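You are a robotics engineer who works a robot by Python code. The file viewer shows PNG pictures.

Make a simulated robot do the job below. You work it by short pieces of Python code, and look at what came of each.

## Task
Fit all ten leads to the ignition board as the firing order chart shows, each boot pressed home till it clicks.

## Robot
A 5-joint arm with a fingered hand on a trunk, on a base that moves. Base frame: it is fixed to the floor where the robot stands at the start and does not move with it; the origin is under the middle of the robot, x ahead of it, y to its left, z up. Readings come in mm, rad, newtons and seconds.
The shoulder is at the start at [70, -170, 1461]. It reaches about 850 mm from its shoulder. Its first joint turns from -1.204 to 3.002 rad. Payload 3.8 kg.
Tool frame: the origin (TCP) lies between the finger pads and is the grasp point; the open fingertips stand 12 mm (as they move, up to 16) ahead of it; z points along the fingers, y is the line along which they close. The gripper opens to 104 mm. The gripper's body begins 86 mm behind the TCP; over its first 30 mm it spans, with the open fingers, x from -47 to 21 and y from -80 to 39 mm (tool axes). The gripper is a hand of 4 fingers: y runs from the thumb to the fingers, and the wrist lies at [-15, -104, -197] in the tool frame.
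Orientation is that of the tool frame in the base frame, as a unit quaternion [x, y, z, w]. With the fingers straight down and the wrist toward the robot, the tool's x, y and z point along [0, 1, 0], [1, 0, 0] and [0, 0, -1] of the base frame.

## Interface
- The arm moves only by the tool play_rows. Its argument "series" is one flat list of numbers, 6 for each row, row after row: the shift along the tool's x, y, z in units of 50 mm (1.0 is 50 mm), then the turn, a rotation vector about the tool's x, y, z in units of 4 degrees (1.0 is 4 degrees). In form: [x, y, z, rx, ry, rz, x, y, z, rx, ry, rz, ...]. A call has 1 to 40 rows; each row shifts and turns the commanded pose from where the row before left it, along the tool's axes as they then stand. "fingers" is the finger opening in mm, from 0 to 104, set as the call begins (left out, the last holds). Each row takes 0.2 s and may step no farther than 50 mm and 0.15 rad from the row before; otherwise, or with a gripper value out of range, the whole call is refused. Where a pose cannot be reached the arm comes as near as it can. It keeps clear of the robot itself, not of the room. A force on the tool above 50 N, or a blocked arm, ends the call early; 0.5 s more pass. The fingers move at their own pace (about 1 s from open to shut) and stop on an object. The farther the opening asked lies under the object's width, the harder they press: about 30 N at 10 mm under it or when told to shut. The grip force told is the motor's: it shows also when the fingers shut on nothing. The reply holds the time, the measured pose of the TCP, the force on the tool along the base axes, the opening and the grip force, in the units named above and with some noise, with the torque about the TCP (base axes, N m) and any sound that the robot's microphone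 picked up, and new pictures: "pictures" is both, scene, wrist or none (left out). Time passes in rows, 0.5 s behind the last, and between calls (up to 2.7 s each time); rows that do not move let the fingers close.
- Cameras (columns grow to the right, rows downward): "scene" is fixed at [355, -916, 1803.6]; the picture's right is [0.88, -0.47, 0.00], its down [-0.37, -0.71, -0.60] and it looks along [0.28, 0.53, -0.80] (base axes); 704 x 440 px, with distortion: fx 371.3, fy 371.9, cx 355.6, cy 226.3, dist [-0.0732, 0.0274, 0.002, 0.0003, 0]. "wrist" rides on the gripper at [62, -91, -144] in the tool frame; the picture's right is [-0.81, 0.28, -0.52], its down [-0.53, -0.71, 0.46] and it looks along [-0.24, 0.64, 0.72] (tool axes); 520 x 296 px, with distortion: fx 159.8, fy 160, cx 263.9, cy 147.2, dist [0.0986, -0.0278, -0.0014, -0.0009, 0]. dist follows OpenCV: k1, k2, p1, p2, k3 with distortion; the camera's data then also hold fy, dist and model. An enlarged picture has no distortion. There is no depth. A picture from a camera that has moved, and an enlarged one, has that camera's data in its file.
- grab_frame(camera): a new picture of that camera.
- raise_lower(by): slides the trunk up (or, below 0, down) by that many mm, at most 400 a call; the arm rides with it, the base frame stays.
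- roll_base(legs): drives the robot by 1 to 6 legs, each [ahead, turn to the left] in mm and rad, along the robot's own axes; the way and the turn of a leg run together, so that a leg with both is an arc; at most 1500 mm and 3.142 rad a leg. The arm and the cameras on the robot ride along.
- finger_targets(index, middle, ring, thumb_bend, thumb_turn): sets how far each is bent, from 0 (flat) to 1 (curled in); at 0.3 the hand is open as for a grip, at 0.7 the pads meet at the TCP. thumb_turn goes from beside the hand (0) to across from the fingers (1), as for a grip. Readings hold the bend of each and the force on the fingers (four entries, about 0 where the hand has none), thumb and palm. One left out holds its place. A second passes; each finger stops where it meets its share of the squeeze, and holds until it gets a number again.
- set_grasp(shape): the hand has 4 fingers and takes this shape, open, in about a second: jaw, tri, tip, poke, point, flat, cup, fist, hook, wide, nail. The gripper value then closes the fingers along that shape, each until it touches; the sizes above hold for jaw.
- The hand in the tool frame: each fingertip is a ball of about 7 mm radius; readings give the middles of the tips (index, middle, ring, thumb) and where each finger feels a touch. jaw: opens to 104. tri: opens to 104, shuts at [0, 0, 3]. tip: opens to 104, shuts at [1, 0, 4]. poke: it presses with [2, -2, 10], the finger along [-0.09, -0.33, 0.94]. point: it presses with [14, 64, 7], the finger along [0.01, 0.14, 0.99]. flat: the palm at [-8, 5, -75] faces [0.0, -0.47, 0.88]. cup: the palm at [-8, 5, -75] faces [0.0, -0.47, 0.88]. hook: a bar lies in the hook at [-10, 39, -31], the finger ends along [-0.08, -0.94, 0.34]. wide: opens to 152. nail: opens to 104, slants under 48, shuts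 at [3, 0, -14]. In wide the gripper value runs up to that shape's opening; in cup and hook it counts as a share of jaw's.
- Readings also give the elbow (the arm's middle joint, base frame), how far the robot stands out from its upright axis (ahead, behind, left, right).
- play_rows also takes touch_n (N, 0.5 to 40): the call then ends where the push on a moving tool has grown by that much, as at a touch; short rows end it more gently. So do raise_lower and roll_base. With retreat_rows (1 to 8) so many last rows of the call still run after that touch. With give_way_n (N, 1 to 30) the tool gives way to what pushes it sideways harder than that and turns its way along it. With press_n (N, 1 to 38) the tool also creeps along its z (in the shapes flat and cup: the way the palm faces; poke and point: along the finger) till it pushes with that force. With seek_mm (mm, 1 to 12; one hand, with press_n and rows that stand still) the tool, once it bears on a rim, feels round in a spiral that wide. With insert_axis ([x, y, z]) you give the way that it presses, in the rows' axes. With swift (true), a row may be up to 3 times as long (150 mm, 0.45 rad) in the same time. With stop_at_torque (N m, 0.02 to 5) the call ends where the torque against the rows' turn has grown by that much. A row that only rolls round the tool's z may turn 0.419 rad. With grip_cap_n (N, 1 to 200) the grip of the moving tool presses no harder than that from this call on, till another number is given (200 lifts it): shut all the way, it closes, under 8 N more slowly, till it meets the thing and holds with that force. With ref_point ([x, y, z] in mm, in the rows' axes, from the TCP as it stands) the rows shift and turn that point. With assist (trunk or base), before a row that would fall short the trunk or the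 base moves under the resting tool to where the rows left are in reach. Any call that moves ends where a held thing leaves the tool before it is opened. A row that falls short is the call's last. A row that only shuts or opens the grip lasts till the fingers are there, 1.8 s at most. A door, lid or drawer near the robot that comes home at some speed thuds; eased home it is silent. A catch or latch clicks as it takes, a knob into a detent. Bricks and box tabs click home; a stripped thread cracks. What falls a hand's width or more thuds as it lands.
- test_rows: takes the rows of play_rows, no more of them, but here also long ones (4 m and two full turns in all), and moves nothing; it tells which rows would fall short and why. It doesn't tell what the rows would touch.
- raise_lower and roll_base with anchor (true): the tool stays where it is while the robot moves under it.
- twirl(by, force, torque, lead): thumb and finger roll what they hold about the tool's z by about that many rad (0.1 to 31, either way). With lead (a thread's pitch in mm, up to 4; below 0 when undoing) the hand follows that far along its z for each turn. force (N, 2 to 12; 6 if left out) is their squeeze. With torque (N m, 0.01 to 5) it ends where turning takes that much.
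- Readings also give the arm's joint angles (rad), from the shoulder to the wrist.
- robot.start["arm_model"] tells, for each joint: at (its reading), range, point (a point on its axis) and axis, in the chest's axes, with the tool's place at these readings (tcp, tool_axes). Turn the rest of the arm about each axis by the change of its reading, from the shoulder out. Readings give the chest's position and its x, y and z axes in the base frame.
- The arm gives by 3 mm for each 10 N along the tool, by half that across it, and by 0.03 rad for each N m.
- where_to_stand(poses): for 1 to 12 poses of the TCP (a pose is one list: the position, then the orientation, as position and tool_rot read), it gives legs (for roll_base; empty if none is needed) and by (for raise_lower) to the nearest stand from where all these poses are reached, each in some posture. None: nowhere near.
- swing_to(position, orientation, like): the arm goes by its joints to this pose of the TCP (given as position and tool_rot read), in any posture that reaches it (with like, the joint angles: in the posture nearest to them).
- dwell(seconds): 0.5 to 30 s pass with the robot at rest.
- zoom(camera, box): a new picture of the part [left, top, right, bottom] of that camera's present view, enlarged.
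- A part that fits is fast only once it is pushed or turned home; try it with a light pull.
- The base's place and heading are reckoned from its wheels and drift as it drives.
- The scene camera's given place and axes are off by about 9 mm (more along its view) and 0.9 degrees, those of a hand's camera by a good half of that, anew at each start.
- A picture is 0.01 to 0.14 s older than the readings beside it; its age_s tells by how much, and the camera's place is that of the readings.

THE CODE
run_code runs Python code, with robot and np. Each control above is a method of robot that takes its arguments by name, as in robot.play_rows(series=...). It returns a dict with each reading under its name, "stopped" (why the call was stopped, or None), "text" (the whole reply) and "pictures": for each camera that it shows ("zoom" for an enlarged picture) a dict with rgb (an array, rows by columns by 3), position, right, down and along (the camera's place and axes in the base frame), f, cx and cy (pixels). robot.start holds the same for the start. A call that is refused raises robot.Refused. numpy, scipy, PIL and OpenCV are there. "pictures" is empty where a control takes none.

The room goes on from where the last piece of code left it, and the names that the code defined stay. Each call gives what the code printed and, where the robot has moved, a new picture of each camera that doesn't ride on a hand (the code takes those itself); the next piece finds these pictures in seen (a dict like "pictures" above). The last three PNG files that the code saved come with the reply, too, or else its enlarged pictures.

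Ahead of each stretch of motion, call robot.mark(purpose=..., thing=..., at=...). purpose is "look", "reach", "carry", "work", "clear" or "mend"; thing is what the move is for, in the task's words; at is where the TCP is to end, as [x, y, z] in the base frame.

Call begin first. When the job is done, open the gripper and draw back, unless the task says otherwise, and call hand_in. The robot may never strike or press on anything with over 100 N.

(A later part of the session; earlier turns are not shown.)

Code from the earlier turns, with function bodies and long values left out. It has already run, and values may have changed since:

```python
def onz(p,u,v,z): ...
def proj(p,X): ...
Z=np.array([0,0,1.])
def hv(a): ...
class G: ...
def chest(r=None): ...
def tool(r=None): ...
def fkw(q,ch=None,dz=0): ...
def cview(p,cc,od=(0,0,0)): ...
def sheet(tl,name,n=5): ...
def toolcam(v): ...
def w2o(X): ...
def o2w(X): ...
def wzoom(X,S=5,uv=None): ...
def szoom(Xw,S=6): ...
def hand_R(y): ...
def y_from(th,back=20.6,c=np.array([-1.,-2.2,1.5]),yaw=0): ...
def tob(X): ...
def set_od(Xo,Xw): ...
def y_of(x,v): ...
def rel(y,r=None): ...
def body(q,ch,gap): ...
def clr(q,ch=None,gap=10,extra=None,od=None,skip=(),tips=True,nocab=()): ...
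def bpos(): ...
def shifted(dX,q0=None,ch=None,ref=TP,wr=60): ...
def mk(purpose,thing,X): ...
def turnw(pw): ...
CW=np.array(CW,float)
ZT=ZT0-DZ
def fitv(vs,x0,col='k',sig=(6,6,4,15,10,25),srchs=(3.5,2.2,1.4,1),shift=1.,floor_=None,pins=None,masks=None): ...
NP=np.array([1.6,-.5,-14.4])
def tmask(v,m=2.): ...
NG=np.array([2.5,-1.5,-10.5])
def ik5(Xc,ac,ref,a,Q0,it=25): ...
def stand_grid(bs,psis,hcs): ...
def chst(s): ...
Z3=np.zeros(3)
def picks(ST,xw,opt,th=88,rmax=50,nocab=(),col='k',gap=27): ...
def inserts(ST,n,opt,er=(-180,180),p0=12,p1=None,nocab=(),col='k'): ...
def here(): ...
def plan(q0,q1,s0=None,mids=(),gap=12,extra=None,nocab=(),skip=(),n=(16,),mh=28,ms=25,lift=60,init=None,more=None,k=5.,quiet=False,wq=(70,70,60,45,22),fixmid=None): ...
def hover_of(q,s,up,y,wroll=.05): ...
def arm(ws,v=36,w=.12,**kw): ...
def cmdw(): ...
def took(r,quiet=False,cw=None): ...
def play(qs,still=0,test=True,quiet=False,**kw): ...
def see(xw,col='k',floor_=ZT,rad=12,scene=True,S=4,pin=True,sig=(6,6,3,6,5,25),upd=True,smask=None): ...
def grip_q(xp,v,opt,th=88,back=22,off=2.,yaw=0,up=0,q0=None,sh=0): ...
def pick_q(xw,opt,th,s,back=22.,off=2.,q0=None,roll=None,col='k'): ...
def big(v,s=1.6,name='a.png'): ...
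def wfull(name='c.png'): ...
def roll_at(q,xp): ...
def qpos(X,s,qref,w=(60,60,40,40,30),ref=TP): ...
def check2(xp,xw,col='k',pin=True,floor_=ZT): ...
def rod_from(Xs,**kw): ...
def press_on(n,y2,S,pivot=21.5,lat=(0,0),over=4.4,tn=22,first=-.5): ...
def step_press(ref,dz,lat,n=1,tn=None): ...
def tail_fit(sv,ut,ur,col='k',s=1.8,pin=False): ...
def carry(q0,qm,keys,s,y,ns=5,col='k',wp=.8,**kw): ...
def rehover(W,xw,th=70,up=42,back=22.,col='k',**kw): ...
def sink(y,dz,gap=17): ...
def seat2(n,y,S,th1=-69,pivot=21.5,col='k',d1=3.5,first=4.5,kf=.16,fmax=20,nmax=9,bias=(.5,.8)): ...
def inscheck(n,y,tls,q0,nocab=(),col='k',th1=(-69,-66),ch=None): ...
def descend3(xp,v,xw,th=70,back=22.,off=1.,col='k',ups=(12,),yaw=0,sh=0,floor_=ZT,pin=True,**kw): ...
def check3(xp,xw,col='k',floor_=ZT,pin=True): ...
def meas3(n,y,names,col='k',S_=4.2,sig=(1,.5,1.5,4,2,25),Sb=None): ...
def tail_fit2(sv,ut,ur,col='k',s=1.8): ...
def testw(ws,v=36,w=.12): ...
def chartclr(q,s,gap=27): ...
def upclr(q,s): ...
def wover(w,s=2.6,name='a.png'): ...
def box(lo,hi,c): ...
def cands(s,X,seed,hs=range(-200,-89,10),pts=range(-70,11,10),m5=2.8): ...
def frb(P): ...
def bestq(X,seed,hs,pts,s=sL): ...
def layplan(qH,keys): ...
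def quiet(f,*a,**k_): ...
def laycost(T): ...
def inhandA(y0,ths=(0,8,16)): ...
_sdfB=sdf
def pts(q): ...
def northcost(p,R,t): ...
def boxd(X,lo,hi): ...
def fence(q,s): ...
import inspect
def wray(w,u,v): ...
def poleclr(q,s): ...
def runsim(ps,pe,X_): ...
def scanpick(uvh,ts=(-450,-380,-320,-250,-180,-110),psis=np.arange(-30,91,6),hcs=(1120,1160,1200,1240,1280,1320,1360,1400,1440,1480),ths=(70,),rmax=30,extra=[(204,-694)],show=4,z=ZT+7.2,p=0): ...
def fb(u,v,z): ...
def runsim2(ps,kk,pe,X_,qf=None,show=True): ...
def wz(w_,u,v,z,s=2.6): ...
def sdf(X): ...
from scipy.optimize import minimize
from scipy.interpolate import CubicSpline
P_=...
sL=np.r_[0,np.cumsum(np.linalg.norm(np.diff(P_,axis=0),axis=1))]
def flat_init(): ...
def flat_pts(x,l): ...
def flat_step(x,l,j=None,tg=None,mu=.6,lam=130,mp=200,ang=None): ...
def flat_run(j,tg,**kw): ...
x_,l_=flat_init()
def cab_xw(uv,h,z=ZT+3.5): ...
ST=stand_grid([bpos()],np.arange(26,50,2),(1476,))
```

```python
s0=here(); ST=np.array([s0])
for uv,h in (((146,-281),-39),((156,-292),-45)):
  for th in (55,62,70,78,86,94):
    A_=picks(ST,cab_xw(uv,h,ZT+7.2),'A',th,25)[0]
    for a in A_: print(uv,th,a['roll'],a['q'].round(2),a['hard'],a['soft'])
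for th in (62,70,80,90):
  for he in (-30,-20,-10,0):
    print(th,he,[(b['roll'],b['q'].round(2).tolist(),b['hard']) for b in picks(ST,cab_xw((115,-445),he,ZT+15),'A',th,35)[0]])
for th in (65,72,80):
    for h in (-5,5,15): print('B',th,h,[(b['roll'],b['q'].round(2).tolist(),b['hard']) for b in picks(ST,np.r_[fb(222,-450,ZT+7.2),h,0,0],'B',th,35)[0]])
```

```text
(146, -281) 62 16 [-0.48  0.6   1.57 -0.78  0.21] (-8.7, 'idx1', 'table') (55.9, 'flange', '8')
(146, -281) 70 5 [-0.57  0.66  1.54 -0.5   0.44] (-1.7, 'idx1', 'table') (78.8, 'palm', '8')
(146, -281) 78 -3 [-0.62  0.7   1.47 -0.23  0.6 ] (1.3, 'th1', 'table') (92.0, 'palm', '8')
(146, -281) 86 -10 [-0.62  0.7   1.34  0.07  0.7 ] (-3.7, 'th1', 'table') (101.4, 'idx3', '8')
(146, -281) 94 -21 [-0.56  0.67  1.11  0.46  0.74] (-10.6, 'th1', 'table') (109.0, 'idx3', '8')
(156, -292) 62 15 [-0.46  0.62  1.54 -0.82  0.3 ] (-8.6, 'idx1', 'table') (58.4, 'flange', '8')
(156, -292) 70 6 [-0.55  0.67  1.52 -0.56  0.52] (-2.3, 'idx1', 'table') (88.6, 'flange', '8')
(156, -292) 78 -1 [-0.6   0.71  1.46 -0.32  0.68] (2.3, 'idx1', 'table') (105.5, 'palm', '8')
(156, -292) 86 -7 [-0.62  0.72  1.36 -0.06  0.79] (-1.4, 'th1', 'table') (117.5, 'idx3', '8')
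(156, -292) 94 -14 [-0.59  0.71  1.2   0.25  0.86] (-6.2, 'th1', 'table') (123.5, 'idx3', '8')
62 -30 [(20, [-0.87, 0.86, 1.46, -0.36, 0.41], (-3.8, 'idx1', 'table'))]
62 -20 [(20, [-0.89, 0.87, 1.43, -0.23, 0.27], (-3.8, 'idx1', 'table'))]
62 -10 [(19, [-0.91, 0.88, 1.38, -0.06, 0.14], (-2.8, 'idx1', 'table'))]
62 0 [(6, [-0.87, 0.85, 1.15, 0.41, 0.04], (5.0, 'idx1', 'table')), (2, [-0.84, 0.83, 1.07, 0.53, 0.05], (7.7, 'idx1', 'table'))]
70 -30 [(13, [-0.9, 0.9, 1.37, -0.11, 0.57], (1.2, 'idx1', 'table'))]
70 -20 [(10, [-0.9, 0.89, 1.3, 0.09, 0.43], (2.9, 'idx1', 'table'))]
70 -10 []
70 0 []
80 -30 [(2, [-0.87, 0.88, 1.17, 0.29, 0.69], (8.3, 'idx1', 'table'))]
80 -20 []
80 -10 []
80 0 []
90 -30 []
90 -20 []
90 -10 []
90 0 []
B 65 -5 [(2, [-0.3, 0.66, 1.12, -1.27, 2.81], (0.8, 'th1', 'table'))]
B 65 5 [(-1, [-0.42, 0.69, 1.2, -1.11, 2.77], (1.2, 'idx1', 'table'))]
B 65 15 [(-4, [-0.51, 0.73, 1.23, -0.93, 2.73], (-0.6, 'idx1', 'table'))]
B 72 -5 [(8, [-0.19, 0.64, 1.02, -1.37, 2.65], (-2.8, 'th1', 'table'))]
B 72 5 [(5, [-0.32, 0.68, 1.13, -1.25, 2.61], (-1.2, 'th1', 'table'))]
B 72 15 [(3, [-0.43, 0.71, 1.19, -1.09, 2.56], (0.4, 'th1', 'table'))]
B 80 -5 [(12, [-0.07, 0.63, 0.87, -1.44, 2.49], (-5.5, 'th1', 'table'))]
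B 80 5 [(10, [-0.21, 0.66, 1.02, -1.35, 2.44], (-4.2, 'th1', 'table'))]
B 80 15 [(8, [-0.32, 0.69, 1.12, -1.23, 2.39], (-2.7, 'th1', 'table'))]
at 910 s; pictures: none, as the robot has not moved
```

```python
xc=cab_xw((151,-286),-42,ZT+7.2)
qg,yy,ro=pick_q(xc,'A',77,s0,back=22.5,off=1.); print(qg.round(2),ro,clr(qg,chst(s0),27,od=Z3))
qh=hover_of(qg,s0,32,yy); print(qh.round(2),clr(qh,chst(s0),27,od=Z3))
(Qp,)=plan(G.q,qh,s0,gap=24,n=(12,),lift=25,mh=22,ms=30)
for q in Qp: p,R=fkw(q,chst(s0)); print(q.round(2),p.round(),clr(q,chst(s0),24,od=Z3))
testw(Qp)
qe2=picks(ST,cab_xw((115,-445),-24,ZT+15),'A',72,35)[0][0]['q']; nm,X,r_,p,R=body(qe2,chst(s0),10); print(qe2.round(2),(sdf(X)['post']-r_).min())
```

```text
[-0.6   0.69  1.47 -0.3   0.61] -0.9042228091752859 ((-0.7, 'idx1', 'table'), (97.2, 'palm', '8'))
[-0.68  0.78  1.63 -0.42  0.7 ] ((29.5, 'idx1', 'table'), (83.1, 'palm', '8'))
cost 1525 hard 15 idx1 @1 soft 64 elbow @1 top 888 len 243
[-0.92  0.42  2.   -1.23  2.59] [ 513. -810.  882.] ((14.7, 'idx1', 'table'), (108.4, 'cam', '4'))
[-0.91  0.48  2.   -1.19  2.41] [ 533. -804.  885.] ((19.1, 'idx1', 'table'), (97.8, 'cam', '4'))
[-0.89  0.54  1.98 -1.15  2.24] [ 552. -798.  887.] ((21.8, 'idx1', 'table'), (88.8, 'cam', '4'))
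[-0.88  0.58  1.96 -1.09  2.06] [ 572. -792.  888.] ((23.3, 'idx1', 'table'), (81.9, 'cam', '4'))
[-0.86  0.63  1.93 -1.02  1.89] [ 591. -786.  888.] ((24.2, 'idx1', 'table'), (77.5, 'cam', '4'))
[-0.83  0.66  1.9  -0.94  1.72] [ 610. -780.  887.] ((24.7, 'idx1', 'table'), (75.3, 'cam', '4'))
[-0.81  0.69  1.86 -0.86  1.54] [ 629. -775.  887.] ((25.2, 'idx1', 'table'), (75.1, 'cam', '4'))
[-0.78  0.72  1.82 -0.78  1.37] [ 649. -769.  886.] ((25.7, 'idx1', 'table'), (77.6, 'cam', '4'))
[-0.76  0.74  1.77 -0.69  1.2 ] [ 668. -764.  885.] ((26.4, 'idx1', 'table'), (82.9, 'cam', '4'))
[-0.73  0.76  1.73 -0.6   1.04] [ 687. -759.  885.] ((27.3, 'idx1', 'table'), (90.8, 'cam', '4'))
[-0.71  0.77  1.68 -0.51  0.87] [ 706. -754.  885.] ((28.4, 'idx1', 'table'), (86.4, 'palm', '8'))
[-0.68  0.78  1.63 -0.42  0.7 ] [ 725. -749.  886.] ((29.6, 'idx1', 'table'), (83.1, 'palm', '8'))
22 every row is in reach
fingertips at the last pose, as now bent (base frame): [[725.0, -748.0, 897.0], [723.0, -758.0, 934.0], [731.0, -769.0, 946.0], [718.0, -758.0, 900.0]]
[-0.9   0.89  1.3   0.08  0.52] 100.21532309532438
at 910 s; pictures: scene
```

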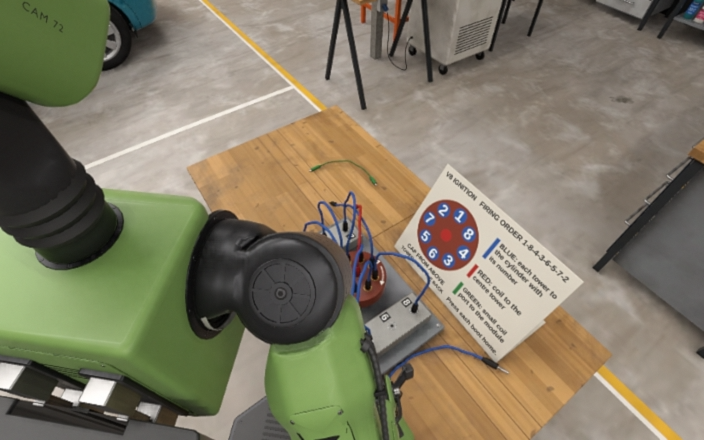

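```python
mk('mend','blue lead 6: draw it away from the chart',fkw(qg)[0])
r=arm(list(Qp),v=30,w=.14,fingers=26); print(r['fingertips'])
p,R=tool(); v=wzoom(p+R@np.array([0,0,18]),3.2); big(v,2,'a.png'); sv=szoom(fb(151,-286,870),5); big(sv,1.4,'b.png'); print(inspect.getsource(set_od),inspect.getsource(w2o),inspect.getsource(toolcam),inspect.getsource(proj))
```

```text
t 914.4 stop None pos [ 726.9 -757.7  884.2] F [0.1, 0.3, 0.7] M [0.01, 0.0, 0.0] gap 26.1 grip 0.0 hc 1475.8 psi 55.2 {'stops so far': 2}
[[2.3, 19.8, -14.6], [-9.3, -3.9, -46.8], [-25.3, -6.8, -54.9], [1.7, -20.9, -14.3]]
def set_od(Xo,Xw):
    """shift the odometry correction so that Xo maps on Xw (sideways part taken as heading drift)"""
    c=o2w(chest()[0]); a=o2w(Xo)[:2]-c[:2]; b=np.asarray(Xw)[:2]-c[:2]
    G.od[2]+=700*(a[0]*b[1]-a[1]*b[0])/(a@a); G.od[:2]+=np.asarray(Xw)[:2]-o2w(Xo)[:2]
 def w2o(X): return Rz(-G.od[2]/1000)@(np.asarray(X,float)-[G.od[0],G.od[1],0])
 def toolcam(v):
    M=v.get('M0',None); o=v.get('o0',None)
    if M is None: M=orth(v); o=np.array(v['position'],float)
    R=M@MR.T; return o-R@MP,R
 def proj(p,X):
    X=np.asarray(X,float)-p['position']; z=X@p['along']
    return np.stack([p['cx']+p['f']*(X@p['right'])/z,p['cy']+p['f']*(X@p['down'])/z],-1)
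at 914 s; pictures: scene, a.png, b.png
```

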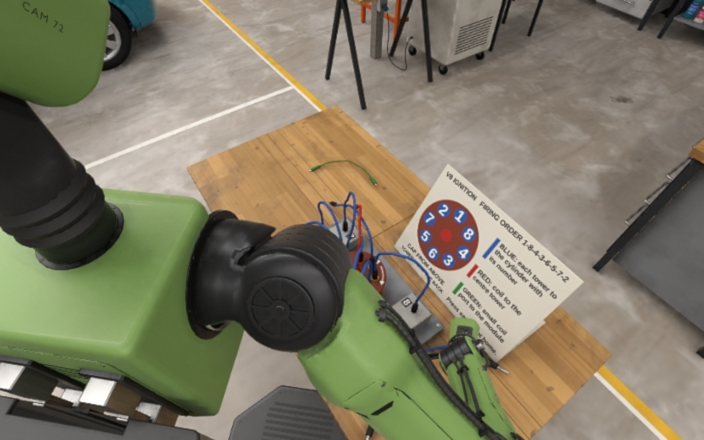

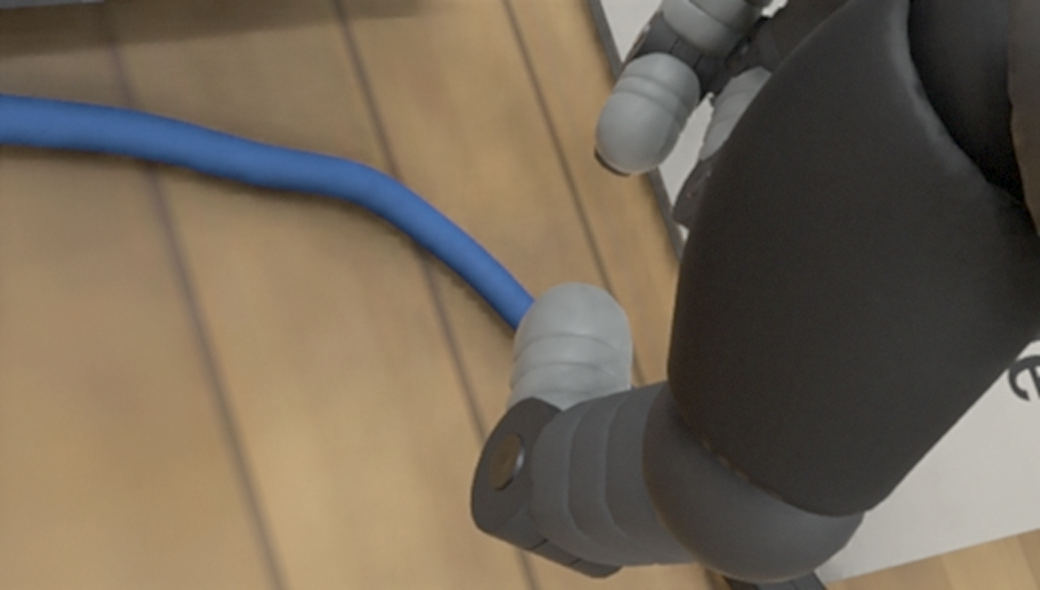

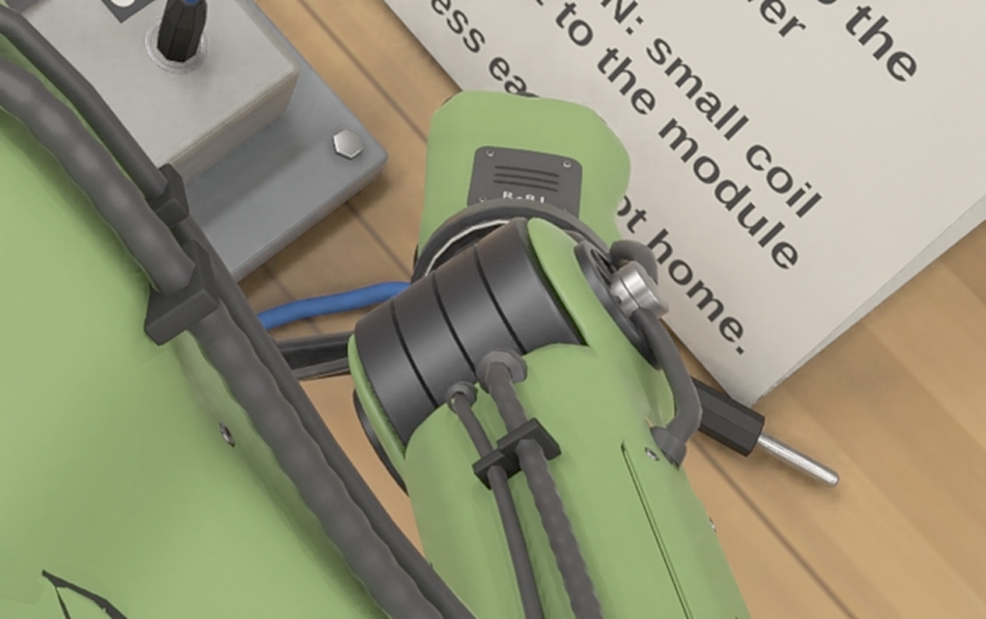

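```python
Pc=np.array([onz(v,u/2-.25,w_/2-.25,ZT+3.5) for u,w_ in [(0,120),(200,148),(300,172),(360,186),(430,228),(480,270),(522,312)]])
print(np.array([tob(o2w(P))[:2] for P in Pc]).round(1))
hh=np.degrees(np.arctan2(*(Pc[-1]-Pc[-3])[1::-1])); print(hh, np.linalg.norm(Pc[-1]-Pc[-2]))
Pp=Pc[-1]+0*hv(hh); xp=np.r_[Pp[:2]+22.5*hv(hh)[:2],ZT+7.2,hh,0,0]
for th in (72,75,78):
    q_=grip_q(xp,v,'A',th=th,back=22.5,off=1.); print(th,q_.round(2),roll_at(q_,xp),clr(q_,gap=26))
```

```text
[[  78.5 -241.8]
 [ 104.1 -250.6]
 [ 119.2 -257.5]
 [ 129.2 -262.1]
 [ 140.3 -272.2]
 [ 147.9 -281.9]
 [ 154.1 -291.6]]
-46.99921512366453 11.4746084130782
72 [-0.56  0.67  1.52 -0.55  0.58] 5.076295989461624 ((-2.4, 'idx1', 'table'), (90.3, 'flange', '8'))
75 [-0.58  0.69  1.51 -0.46  0.64] 2.5387010615901766 ((-0.8, 'idx1', 'table'), (98.7, 'palm', '8'))
78 [-0.59  0.7   1.48 -0.37  0.69] 0.21440703111576648 ((0.7, 'idx1', 'table'), (102.9, 'palm', '8'))
at 914 s; pictures: none, as the robot has not moved
```

```python
qs=[grip_q(xp,v,'A',th=78,back=22.5,off=1.,up=u) for u in (14,3)]
r=arm(qs,v=14); assert not r['stopped']
r=play([grip_q(xp,v,'A',th=78,back=22.5,off=1.,up=u) for u in (1.5,0,-1.5)],still=1,touch_n=2.5,test=False); print(r['finger forces'],r['fingertips'])
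p,R=tool(); print([(p+R@np.array(t)).round(1) for t in np.array(r['fingertips'])[[0,3]]])
v2=wzoom(p+R@np.array([0,0,-8]),4.5); big(v2,2,'a.png')
```

```text
t 915.4 stop None pos [ 734.  -764.6  857.5] F [-0.7, 0.1, -0.3] M [0.05, -0.05, -0.02] gap 26.1 grip 0.1 hc 1475.8 psi 55.2 {'stops so far': 2}
t 916.5 stop stopped in row 1: the force on the tool changed by as much as was asked; the commanded pose now lies on the row's line, as far along as the tool got pos [ 736.2 -763.7  855.7] F [-0.2, -0.9, 0.9] M [-0.01, -0.04, -0.02] gap 26.1 grip 0.0 hc 1475.8 psi 55.2 {'touch': [[6.8, 15.5, -7.2], None, None, None], 'stops so far': 2, 'stopped in row 1': "the force on the tool changed by as much as was asked; the commanded pose now lies on the row's line, as far along as the tool got"}
[1.0, 0.0, 0.0, 0.1, 0.0, 0.0] [[2.3, 19.8, -14.6], [-9.3, -3.9, -46.8], [-25.3, -6.8, -54.9], [1.7, -20.9, -14.3]]
[array([ 747.4, -746.4,  869.4]), array([ 717.7, -774.3,  869.5])]
at 916 s; pictures: scene, a.png
```

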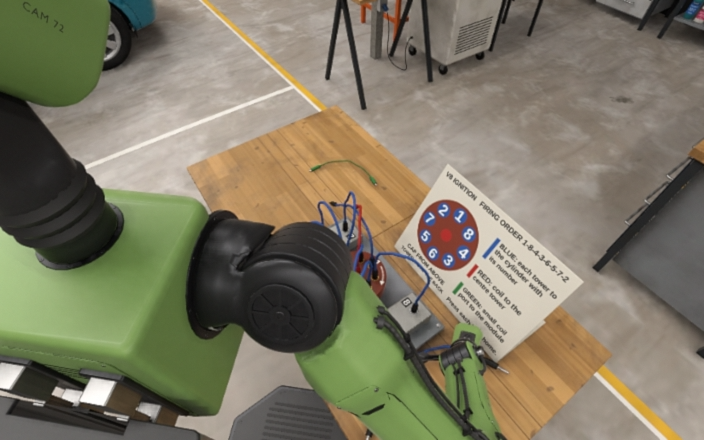

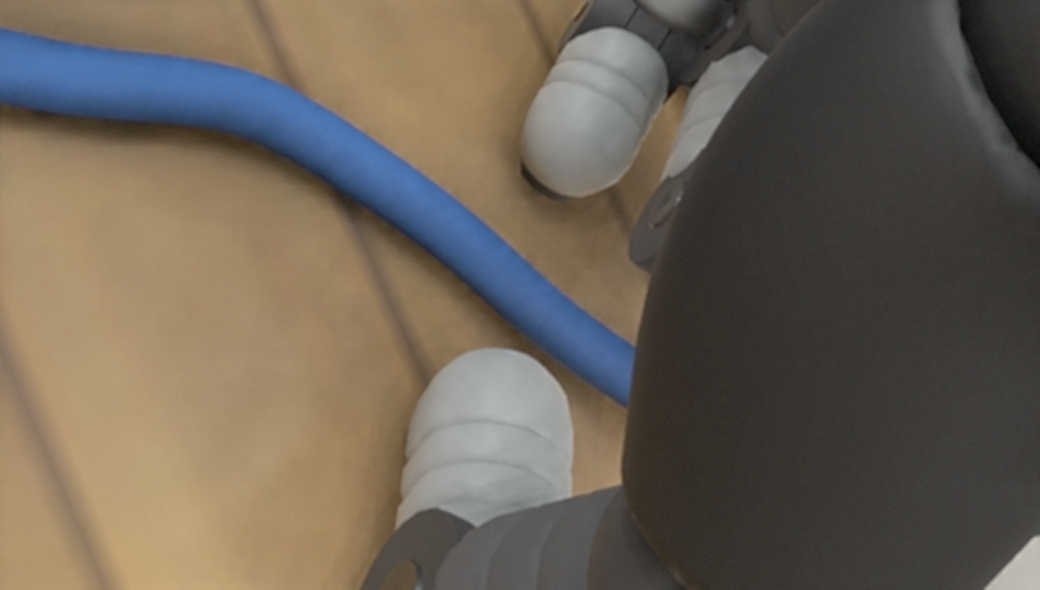

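```python
r=took(robot.play_rows(series=[0.]*6*6,fingers=0,grip_cap_n=8),cw=cmdw()); print(r['finger forces'],r['fingertips'])
p,R=tool(); v2=wzoom(p+R@np.array([0,0,-8]),4.5); big(v2,2,'a.png')
```

```text
t 919.2 stop None pos [ 736.6 -765.9  855.1] F [-0.4, 1.1, 0.3] M [0.04, -0.01, 0.01] gap 0.0 grip 8.0 hc 1475.8 psi 55.2 {'mean force': [0.26, 0.47, 1.55], 'touch': [[7.1, 6.9, -6.2], None, None, None], 'stops so far': 2}
[1.5, 0.1, 0.0, 0.0, 0.0, 0.0] [[3.8, 4.7, -13.4], [-8.2, -2.8, -55.3], [-25.3, -6.2, -63.7], [2.5, -10.8, -13.2]]
at 919 s; pictures: scene, a.png
```

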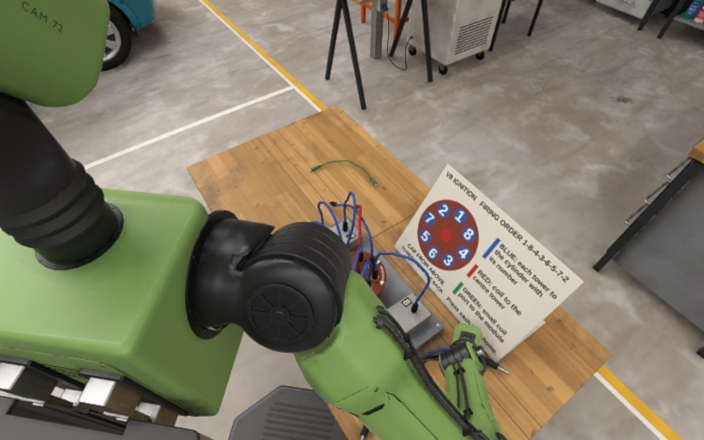

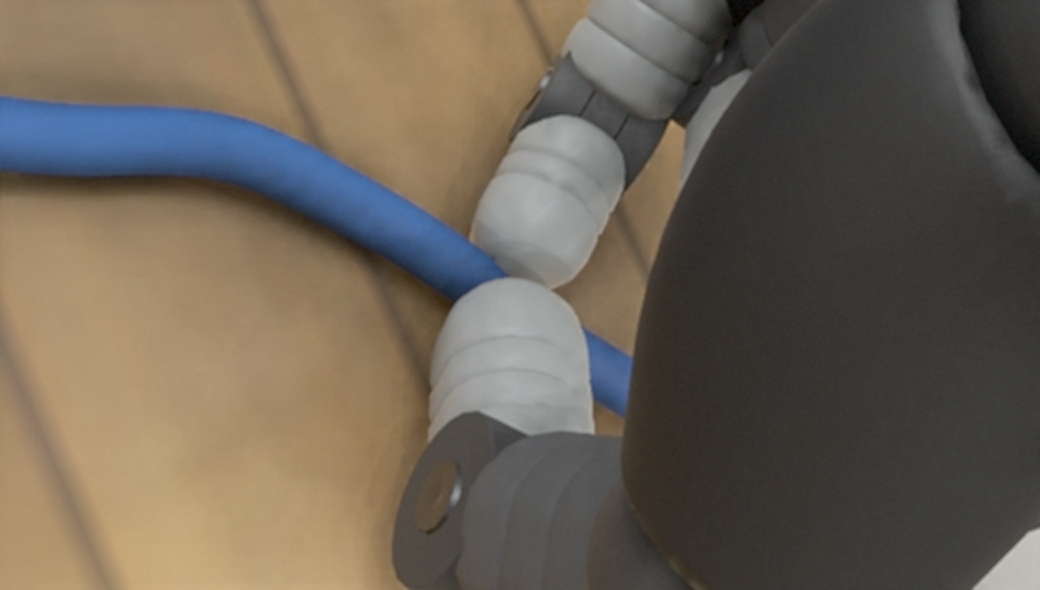

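```python
nail=np.array([7.1,6.9,-6.2]); pm,Rm=cmdw(); N0=pm+Rm@nail; Pn=pm+Rm@np.array([5,-2,-9.5]); Tg=w2o(fb(112,-447,Pn[2])); ch=chest(); qs=[]; q_=G.q.copy(); print(N0.round(1),tob(o2w(Pn)).round())
n_=12
for i,t in enumerate(np.linspace(0,1,n_+1)[1:]):
    h=hh+(-32-hh)*t; X=N0+(Tg-Pn)*t+[0,0,.4]; best=None
    for th in np.arange(66,90,.5):
        a=hand_R(y_from(th))[:,0]; Q_,err,_,_=ik5((ch[1].T@(X-ch[0]))[None],(ch[1].T@hv(h))[None],nail,a,q_[None])
        if err[0]>.05: continue
        ro=roll_at(Q_[0],np.r_[0,0,0,h,0,0])
        if best is None or abs(ro-1)<best[0]: best=(abs(ro-1),th,ro,Q_[0])
    q_=best[3]; qs.append(q_); print(round(h),best[1],round(best[2],1),q_.round(2),clr(q_,gap=2))
Qd=qs; testw(Qd,v=16)
```

```text
[ 735.7 -754.1  860.5] [ 152. -289.  864.]
-46 77.0 1.1 [-0.62  0.72  1.48 -0.36  0.69] ((0.3, 'idx1', 'table'), (112.8, 'palm', '8'))
-44 77.5 1.0 [-0.65  0.74  1.46 -0.3   0.71] ((0.3, 'idx1', 'table'), (124.6, 'palm', '8'))
-43 78.0 1.0 [-0.68  0.76  1.44 -0.24  0.72] ((0.3, 'idx1', 'table'), (136.7, 'palm', '8'))
-42 78.5 1.0 [-0.71  0.78  1.41 -0.17  0.73] ((0.2, 'idx1', 'table'), (148.9, 'palm', '8'))
-41 79.0 1.0 [-0.74  0.8   1.38 -0.11  0.74] ((0.2, 'idx1', 'table'), (161.4, 'idx3', '8'))
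-39 79.5 1.0 [-0.76  0.81  1.35 -0.05  0.75] ((0.2, 'idx1', 'table'), (172.8, 'idx3', '8'))
-38 80.0 0.9 [-0.78  0.82  1.31  0.02  0.75] ((0.2, 'idx1', 'table'), (184.5, 'idx3', '8'))
-37 80.0 1.2 [-0.79  0.83  1.28  0.07  0.75] ((0.1, 'idx1', 'table'), (196.1, 'idx3', '8'))
-36 80.5 0.8 [-0.81  0.84  1.23  0.14  0.74] ((0.2, 'idx1', 'table'), (208.4, 'idx3', '8'))
-34 80.5 0.8 [-0.82  0.84  1.19  0.2   0.73] ((0.2, 'idx1', 'table'), (220.4, 'idx3', '8'))
-33 80.0 1.3 [-0.83  0.84  1.16  0.25  0.71] ((0.1, 'idx1', 'table'), (232.1, 'idx3', '8'))
-32 80.0 0.8 [-0.83  0.84  1.11  0.32  0.69] ((0.2, 'idx1', 'table'), (244.7, 'idx3', '8'))
12 every row is in reach
fingertips at the last pose, as now bent (base frame): [[718.0, -919.0, 868.0], [718.0, -927.0, 912.0], [729.0, -938.0, 923.0], [711.0, -933.0, 869.0]]
at 919 s; pictures: scene
```

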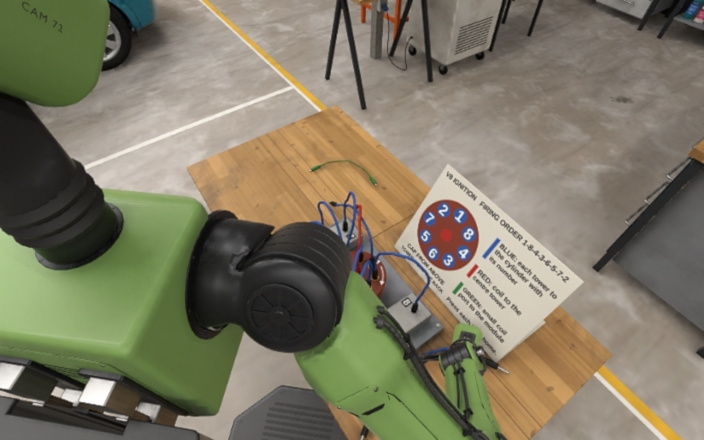

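```python
r=arm(Qd,v=11); print(r['finger forces'])
sv=szoom(fb(100,-420,870),2.6); big(sv,1.6,'b.png'); wfull('a.png')
```

```text
t 923.8 stop None pos [ 719.9 -927.1  856.4] F [0.3, 0.0, 1.2] M [0.03, 0.01, -0.02] gap 0.0 grip 3.8 hc 1475.8 psi 55.2 {'touch': [[7.4, 9.1, -6.3], None, None, None], 'stops so far': 2}
[0.6, 0.1, 0.0, 0.0, 0.0, 0.0]
at 924 s; pictures: scene, b.png, a.png
```

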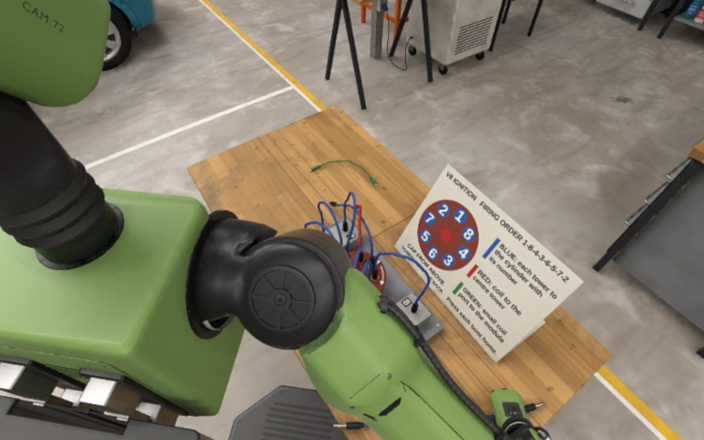

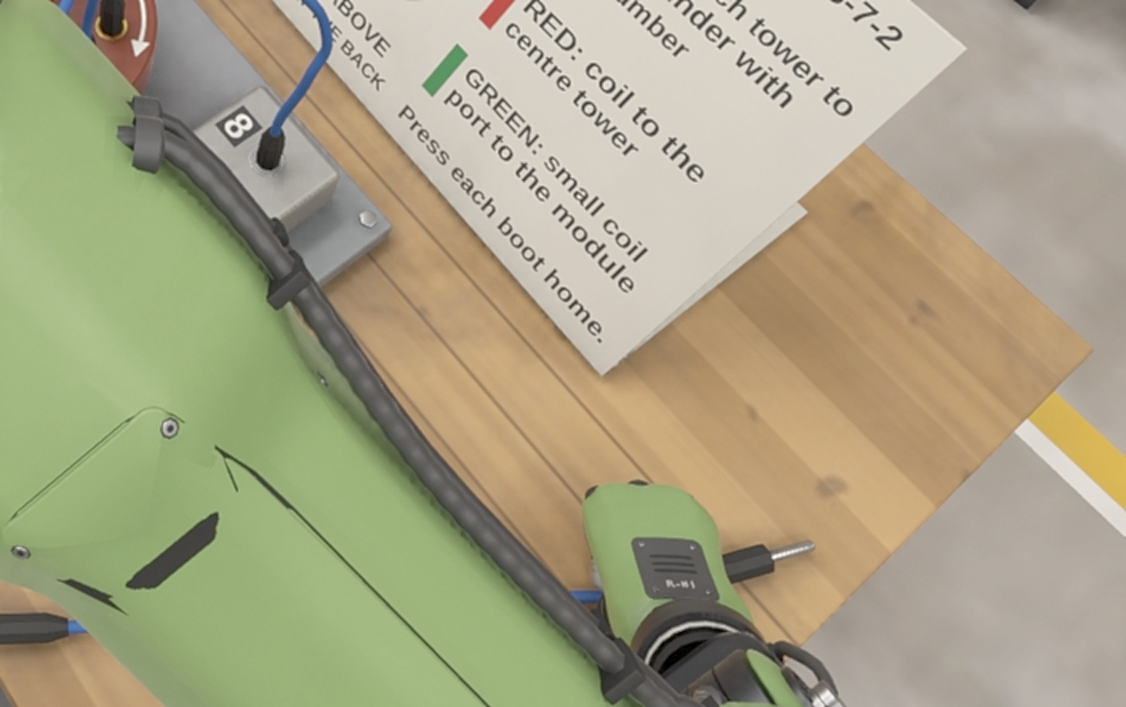

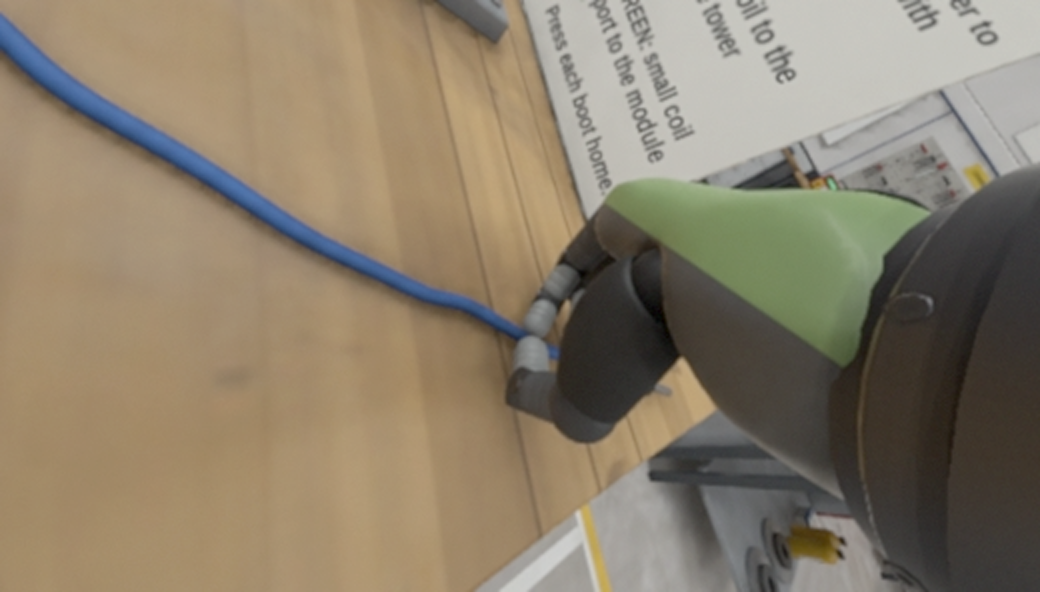

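```python
A_=onz(sv,772/1.6-.2,558/1.6-.2,ZT+7); B_=onz(sv,815/1.6-.2,546/1.6-.2,ZT+7); h_=np.degrees(np.arctan2(*(B_-A_)[1::-1])); print(A_.round(),tob(A_).round(),h_,np.linalg.norm(B_-A_))
W_=onz(sv,68/1.6,628/1.6,ZT+5); print('west rear',tob(W_).round())
xw=np.r_[A_,h_,0,0]
for ps in (55,50,45,40):
    s_=np.r_[s0[:2],ps,s0[3]]
    for th in (62,68,75):
        print(ps,th,[(b['roll'],b['q'].round(2).tolist(),b['hard'],b['soft']) for b in picks(s_[None],xw,'B',th,35)[0]])
```

```text
[ 805. -948.  867.] [ 203. -491.  867.] -14.305285185801266 27.16532675232992
west rear [-146. -290.  865.]
55 62 []
55 68 [(11, [-0.19, 0.64, 0.92, -1.39, 2.78], (-5.1, 'th1', 'table'), (113.0, 'wrist', '8'))]
55 75 [(15, [-0.07, 0.64, 0.77, -1.43, 2.63], (-7.7, 'th1', 'table'), (111.8, 'fore1', '8'))]
50 62 [(-1, [-0.26, 0.65, 1.1, -1.27, 2.89], (1.0, 'idx1', 'table'), (131.8, 'wrist', '8'))]
50 68 [(5, [-0.17, 0.64, 1.01, -1.36, 2.74], (-1.3, 'th1', 'table'), (124.6, 'wrist', '8'))]
50 75 [(10, [-0.06, 0.63, 0.87, -1.43, 2.6], (-4.1, 'th1', 'table'), (124.4, 'wrist', '8'))]
45 62 [(-7, [-0.22, 0.63, 1.14, -1.23, 2.84], (-2.6, 'idx1', 'table'), (146.3, 'wrist', '8'))]
45 68 [(-1, [-0.13, 0.62, 1.06, -1.32, 2.7], (1.2, 'idx1', 'table'), (138.0, 'wrist', '8'))]
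45 75 [(4, [-0.03, 0.61, 0.95, -1.4, 2.55], (-0.5, 'th1', 'table'), (136.2, 'wrist', '8'))]
40 62 [(-12, [-0.16, 0.6, 1.17, -1.18, 2.78], (-5.9, 'idx1', 'table'), (160.5, 'wrist', '8'))]
40 68 [(-6, [-0.08, 0.59, 1.1, -1.28, 2.64], (-2.2, 'idx1', 'table'), (152.2, 'wrist', '8'))]
40 75 [(-1, [0.01, 0.58, 1.0, -1.37, 2.49], (0.9, 'idx1', 'table'), (149.6, 'wrist', '8'))]
at 924 s; pictures: none, as the robot has not moved
```

```python
ST=stand_grid([bpos()],np.arange(38,72,2),(1160,1200,1240,1280,1320,1360,1400,1440,1476))
for n in ('c6','T6'):
    I_=inserts(ST,n,'B'); res=[(min(a['hard'][0],a['soft'][0]+5),s,a) for s,L_ in zip(ST,I_) for a in L_]; res.sort(key=lambda r:-r[0]); print(n,len(res))
    for c,s,a in res[:12]: print('   ',s[2:].round(),a['q'].round(2),a['e'],a['hard'],a['soft'])
```

```text
c6 89
    [  44. 1200.] [-0.88  1.93  1.91  1.14 -0.66] 108 (12.0, 'idx2', 'bankR') (19.3, 'th2', '8')
    [  48. 1240.] [-0.99  1.86  1.85  1.12 -0.75] 107 (12.0, 'idx2', 'bankR') (19.4, 'th2', '8')
    [  40. 1160.] [-0.73  1.93  2.    1.09 -0.51] 102 (11.4, 'idx2', 'boot c4') (23.1, 'th2', '8')
    [  42. 1160.] [-0.78  2.    1.93  1.21 -0.59] 111 (11.4, 'th2', 'boot c8') (17.0, 'th2', '8')
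    [  42. 1200.] [-0.83  1.86  1.97  1.02 -0.59] 99 (9.2, 'idx2', 'boot c4') (21.8, 'idx2', '4')
    [  46. 1240.] [-0.94  1.79  1.91  1.01 -0.69] 99 (9.1, 'idx2', 'boot c4') (21.7, 'idx2', '4')
    [  46. 1200.] [-0.94  2.04  1.83  1.26 -0.75] 118 (6.7, 'th2', 'boot c8') (12.7, 'th2', '8')
    [  38. 1160.] [-0.69  1.87  2.06  0.97 -0.45] 95 (6.3, 'idx2', 'boot c4') (19.8, 'idx2', '4')
    [  50. 1280.] [-1.01  1.62  1.87  0.94 -0.75] 93 (5.4, 'idx2', 'boot c4') (19.3, 'idx2', '4')
    [  44. 1160.] [-0.85  2.11  1.86  1.34 -0.7 ] 121 (4.7, 'th2', 'boot c8') (10.9, 'th2', '8')
    [  40. 1200.] [-0.8   1.8   2.04  0.9  -0.54] 92 (4.6, 'idx2', 'boot c4') (18.8, 'idx2', '4')
    [  44. 1240.] [-0.91  1.72  1.97  0.9  -0.64] 92 (4.6, 'idx2', 'boot c4') (18.8, 'idx2', '4')
T6 61
    [  52. 1476.] [-0.56 -0.23  1.76  0.06 -1.54] 9 (-0.5, 'th1', 'boot T3') (5.3, 'idx1', '5')
    [  54. 1440.] [-0.61 -0.23  1.93 -0.04 -1.53] 11 (-1.1, 'th1', 'boot T3') (5.1, 'th1', '3')
    [  54. 1476.] [-0.57 -0.19  1.78  0.06 -1.5 ] 12 (-1.8, 'th1', 'boot T3') (3.7, 'th1', '3')
    [  56. 1440.] [-0.63 -0.18  1.94 -0.05 -1.48] 14 (-2.8, 'th1', 'boot T3') (3.1, 'th1', '3')
    [  56. 1476.] [-0.58 -0.14  1.79  0.06 -1.45] 15 (-3.4, 'th1', 'boot T3') (2.0, 'th1', '3')
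    [  58. 1400.] [-0.68 -0.16  2.11 -0.16 -1.46] 15 (-4.0, 'th1', 'boot T3') (2.4, 'th1', '3')
    [  58. 1440.] [-0.64 -0.12  1.95 -0.04 -1.43] 17 (-4.6, 'th1', 'boot T3') (0.9, 'th1', '3')
    [  58. 1476.] [-0.6  -0.09  1.8   0.06 -1.41] 17 (-5.1, 'th1', 'boot T3') (0.1, 'th1', '3')
    [  60. 1360.] [-0.72 -0.11  2.27 -0.28 -1.42] 18 (-5.7, 'th1', 'boot T3') (1.2, 'th1', '3')
    [  60. 1400.] [-0.7  -0.08  2.12 -0.16 -1.39] 19 (-6.2, 'th1', 'boot T3') (-0.5, 'th1', '3')
    [  60. 1440.] [-0.66 -0.06  1.96 -0.04 -1.38] 20 (-6.6, 'th1', 'boot T3') (-1.3, 'th1', '3')
    [  60. 1476.] [-0.62 -0.04  1.81  0.07 -1.37] 20 (-6.8, 'th1', 'boot T3') (-1.7, 'th1', '3')
at 924 s; pictures: none, as the robot has not moved
```

```python
for ps in (44,48):
  for hc in (1200,1240,1300,1360,1420,1476):
    s_=np.r_[s0[:2],ps,hc]
    for th in (68,78):
        o=[(b['roll'],b['q'].round(2).tolist(),b['hard'],b['soft'][0]) for b in picks(s_[None],xw,'B',th,30)[0]]
        if o: print(ps,hc,th,o)
```

```text
44 1360 68 [(11, [-0.2, 0.74, 1.47, -1.81, 2.63], (-5.3, 'th1', 'table'), 112.4)]
44 1360 78 [(16, [-0.08, 0.72, 1.34, -1.9, 2.44], (-8.0, 'th1', 'table'), 119.3)]
44 1420 68 [(4, [-0.18, 0.67, 1.29, -1.57, 2.67], (-1.0, 'th1', 'table'), 125.6)]
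44 1420 78 [(10, [-0.04, 0.65, 1.14, -1.67, 2.47], (-4.3, 'th1', 'table'), 128.6)]
44 1476 68 [(-2, [-0.12, 0.61, 1.07, -1.31, 2.69], (0.5, 'idx1', 'table'), 140.9)]
44 1476 78 [(5, [0.03, 0.6, 0.9, -1.42, 2.48], (-0.6, 'th1', 'table'), 140.2)]
48 1360 68 [(17, [-0.25, 0.76, 1.42, -1.84, 2.66], (-8.9, 'th1', 'table'), 103.5)]
48 1420 68 [(9, [-0.21, 0.69, 1.25, -1.61, 2.7], (-4.3, 'th1', 'table'), 115.2)]
48 1420 78 [(15, [-0.07, 0.67, 1.09, -1.7, 2.51], (-7.6, 'th1', 'table'), 120.1)]
48 1476 68 [(3, [-0.15, 0.63, 1.03, -1.35, 2.73], (0.2, 'th1', 'table'), 129.9)]
48 1476 78 [(9, [0.0, 0.62, 0.84, -1.44, 2.52], (-3.5, 'th1', 'table'), 131.0)]
at 924 s; pictures: none, as the robot has not moved
```

```python
s1=np.r_[s0[:2],48,s0[3]]
qg,yy,ro=pick_q(xw,'B',68,s1,back=21,off=1.); qh=hover_of(qg,s1,34,yy); print(qg.round(2),ro,qh.round(2))
qu=[shifted(Z*6),shifted(Z*22)]; print(np.round(qu,2))
Qa,Qb=plan(qu[-1],qh,s0,mids=[s1],gap=26,n=(1,13),lift=30,mh=30,ms=30)
for q in Qa: print(q.round(2),fkw(q,chst(s0))[0].round(),clr(q,chst(s0),26,od=Z3))
for q in Qb: print(q.round(2),fkw(q,chst(s1))[0].round(),clr(q,chst(s1),26,od=Z3))
nm,X,r_,p,R=body(Qa[-1],chst(s1),26); print((sdf(X)['post']-r_).min())
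```

```text
[-0.14  0.63  1.01 -1.33  2.72] 2.200142040604532 [-0.21  0.65  1.19 -1.51  2.73]
[[-0.85  0.86  1.13  0.31  0.72]
 [-0.92  0.93  1.19  0.3   0.79]]
cost 1651 hard 29 idx1 @1 soft 64 elbow @1 top 891 len 121
[-0.92  0.97  1.2   0.21  1.27] [ 732. -916.  886.] ((28.9, 'idx1', 'table'), (257.0, 'idx3', '8'))
[-0.91  0.98  1.22  0.09  1.6 ] [ 713. -977.  888.] ((29.5, 'idx1', 'table'), (293.9, 'cam', '8'))
[-0.91  0.98  1.25 -0.02  1.9 ] [ 725. -976.  889.] ((29.8, 'idx1', 'table'), (278.1, 'cam', '8'))
[-0.89  0.97  1.27 -0.14  2.18] [ 737. -975.  890.] ((29.6, 'idx1', 'table'), (270.7, 'cam', '8'))
[-0.87  0.96  1.3  -0.27  2.42] [ 747. -974.  891.] ((29.4, 'idx1', 'table'), (268.4, 'cam', '8'))
[-0.84  0.93  1.33 -0.39  2.61] [ 756. -973.  890.] ((29.8, 'idx1', 'table'), (267.0, 'cam', '8'))
[-0.79  0.9   1.35 -0.53  2.75] [ 764. -971.  890.] ((30.0, 'idx1', 'table'), (263.4, 'cam', '8'))
[-0.74  0.87  1.37 -0.68  2.84] [ 771. -969.  889.] ((29.8, 'idx0', 'table'), (256.4, 'cam', '8'))
[-0.67  0.83  1.38 -0.83  2.88] [ 776. -967.  888.] ((29.7, 'idx0', 'table'), (231.6, 'wrist', '8'))
[-0.59  0.79  1.38 -0.98  2.88] [ 779. -963.  888.] ((29.6, 'idx1', 'table'), (205.2, 'wrist', '8'))
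[-0.5   0.76  1.36 -1.12  2.87] [ 781. -959.  887.] ((29.7, 'idx1', 'table'), (178.8, 'wrist', '8'))
[-0.41  0.72  1.32 -1.26  2.83] [ 781. -954.  886.] ((30.8, 'idx1', 'table'), (153.7, 'wrist', '8'))
[-0.31  0.68  1.27 -1.39  2.79] [ 779. -948.  886.] ((29.3, 'th1', 'table'), (131.7, 'wrist', '8'))
[-0.21  0.65  1.19 -1.51  2.73] [ 776. -941.  886.] ((27.1, 'th1', 'table'), (114.9, 'wrist', '8'))
65.0331520093199
at 924 s; pictures: none, as the robot has not moved
```

```python
mk('clear','blue lead 6',fkw(qu[-1])[0]); r=arm(qu+[Qa[0]],v=14,fingers=26); assert not r['stopped']
mk('reach','boot of blue lead 6',fkw(qg,chst(s1))[0]); r=turnw(48); assert not r['stopped']
r=arm(list(Qb),v=30,w=.14); assert not r['stopped']
xp,v=see(xw,'k',rad=16,scene=False); print(xp, o2w(xp[:3]).round(1)); wfull('b.png')
```

```text
t 925.5 stop None pos [ 733.8 -923.6  886.3] F [-0.4, -0.8, 0.4] M [0.01, 0.03, -0.01] gap 25.9 grip 0.2 hc 1475.8 psi 55.2 {'stops so far': 2}
t 926.7 stop None pos [ 704.7 -984.1  886.9] F [-0.1, -0.1, 0.4] M [0.0, -0.01, -0.01] gap 25.9 grip 0.0 hc 1475.4 psi 48.3 {'stops so far': 2}
t 931.8 stop None pos [ 782.  -946.4  884.2] F [0.1, 0.0, -0.5] M [0.0, 0.0, 0.01] gap 25.9 grip 0.1 hc 1475.2 psi 48.3 {'stops so far': 2}
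fit [ 804.   -952.26  868.51  -17.28   -0.42   -0.12] sd [0.1 0.1 0.2 0.2 0.3 1. ] shift [] [116] 0.2
moved [-3.5  2.9  1.4 -3.2 -0.4 -0.1]
[ 804.   -952.26  868.51  -17.28   -0.42   -0.12] [ 801.6 -944.6  868.5]
at 932 s; pictures: scene, a.png, b.png
```

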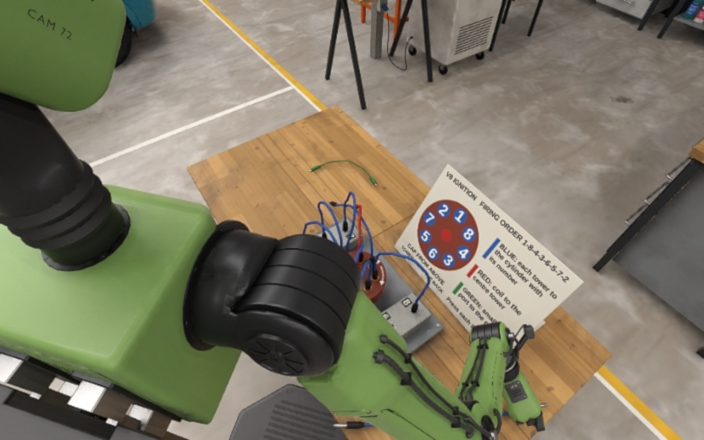

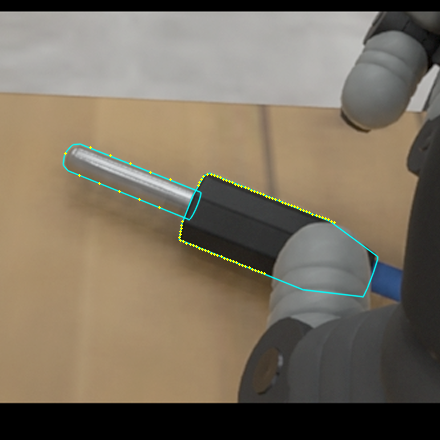

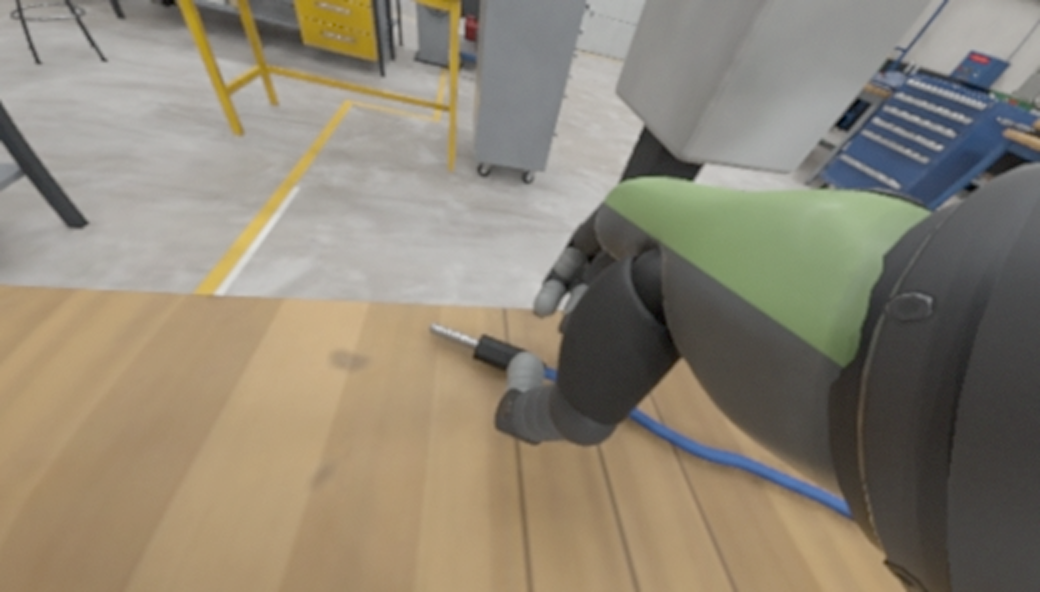

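```python
w2_=cview(dict(robot.grab_frame(camera='wrist')['pictures']['wrist']),CW)
for u,v_ in [(643,128),(622,178),(700,166),(617,93),(680,160),(797,171),(918,0),(637,0),(765,0)]:
    o,d=wray(w2_,u/2-.25,v_/2-.25); print((u,v_),o.round(),d.round(3),[(o+d*(yy_-o[1])/d[1]).round().tolist() for yy_ in (-1160,-1250,-1350)])
for th in (64,68,72):
    q_=grip_q(xp,v,'B',th=th,back=21,off=1.); print(th,q_.round(2),roll_at(q_,xp),clr(q_,gap=26))
```

```text
(643, 128) [ 807. -843. 1021.] [-0.35 -0.91 -0.23] [[686.0, -1160.0, 941.0], [651.0, -1250.0, 918.0], [613.0, -1350.0, 893.0]]
(622, 178) [ 807. -843. 1021.] [-0.34 -0.87 -0.35] [[685.0, -1160.0, 895.0], [650.0, -1250.0, 859.0], [612.0, -1350.0, 819.0]]
(700, 166) [ 807. -843. 1021.] [-0.5  -0.83 -0.27] [[616.0, -1160.0, 920.0], [562.0, -1250.0, 891.0], [502.0, -1350.0, 859.0]]
(617, 93) [ 807. -843. 1021.] [-0.26 -0.95 -0.18] [[720.0, -1160.0, 961.0], [695.0, -1250.0, 944.0], [667.0, -1350.0, 925.0]]
(680, 160) [ 807. -843. 1021.] [-0.45 -0.85 -0.27] [[638.0, -1160.0, 922.0], [590.0, -1250.0, 893.0], [537.0, -1350.0, 862.0]]
(797, 171) [ 807. -843. 1021.] [-0.65 -0.73 -0.21] [[524.0, -1160.0, 932.0], [444.0, -1250.0, 906.0], [354.0, -1350.0, 878.0]]
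(918, 0) [ 807. -843. 1021.] [-0.65 -0.76  0.07] [[537.0, -1160.0, 1052.0], [461.0, -1250.0, 1061.0], [376.0, -1350.0, 1070.0]]
(637, 0) [ 807. -843. 1021.] [-0.24 -0.97 -0.02] [[729.0, -1160.0, 1015.0], [706.0, -1250.0, 1013.0], [682.0, -1350.0, 1011.0]]
(765, 0) [ 807. -843. 1021.] [-0.46 -0.89  0.03] [[641.0, -1160.0, 1031.0], [594.0, -1250.0, 1034.0], [542.0, -1350.0, 1037.0]]
64 [-0.18  0.63  1.07 -1.32  2.85] -0.9579971630609275 ((1.3, 'idx1', 'table'), (128.3, 'wrist', '8'))
68 [-0.12  0.62  1.   -1.38  2.76] 2.8146280724321877 ((0.1, 'th1', 'table'), (125.3, 'wrist', '8'))
72 [-0.06  0.62  0.93 -1.42  2.67] 5.870082499694232 ((-1.9, 'th1', 'table'), (125.2, 'wrist', '8'))
at 932 s; pictures: none, as the robot has not moved
```

```python
def sdf(X):
    D=_sdfB(X); X=np.asarray(X,float); D['post']=boxd(X,[440,-1420,0],[700,-1170,1900]); return D
qs=[grip_q(xp,v,'B',th=66,back=21,off=1.2,up=u) for u in (12,0)]; print(clr(qs[-1],gap=26))
r=arm(qs,v=14,still=1); print(r['finger forces'])
p,R=tool(); v2=wzoom(p+R@np.array([8,0,-10]),5.5)
x2=fitv([v2],xp,'k',sig=(2,2,.5,2.5,1.5,25),floor_=ZT+1.2,masks=[tmask(v2)],pins=[True],srchs=(3,2,1.4,.9)); sheet(G.tl,'c.png'); y=y_of(x2,v2); print(y); rel(y)
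```

```text
((1.4, 'th1', 'table'), (126.3, 'wrist', '8'))
t 933.1 stop None pos [ 789.1 -950.6  855.8] F [-0.4, -0.4, 0.9] M [-0.02, 0.0, -0.01] gap 25.9 grip 0.1 hc 1475.2 psi 48.3 {'touch': [None, [-11.4, 1.5, -24.1], None, None], 'stops so far': 2}
[0.1, 0.4, 0.1, 0.0, 0.0, 0.0]
fit [ 804.24 -953.5   868.55  -18.22   -0.05   -0.7 ] sd [0.  0.1 0.1 0.1 0.2 0.7] shift [] [126] 0.19
[ 21.08  -1.37  -6.06 -65.63   0.98   0.  ]
   index back 20.4 boot outward by -1.3 side 22.3
   middle back 43.9 boot outward by 25.9 side -2.2
   thumb back 21.5 boot outward by 0.8 side -20.0
at 933 s; pictures: scene, c.png
```

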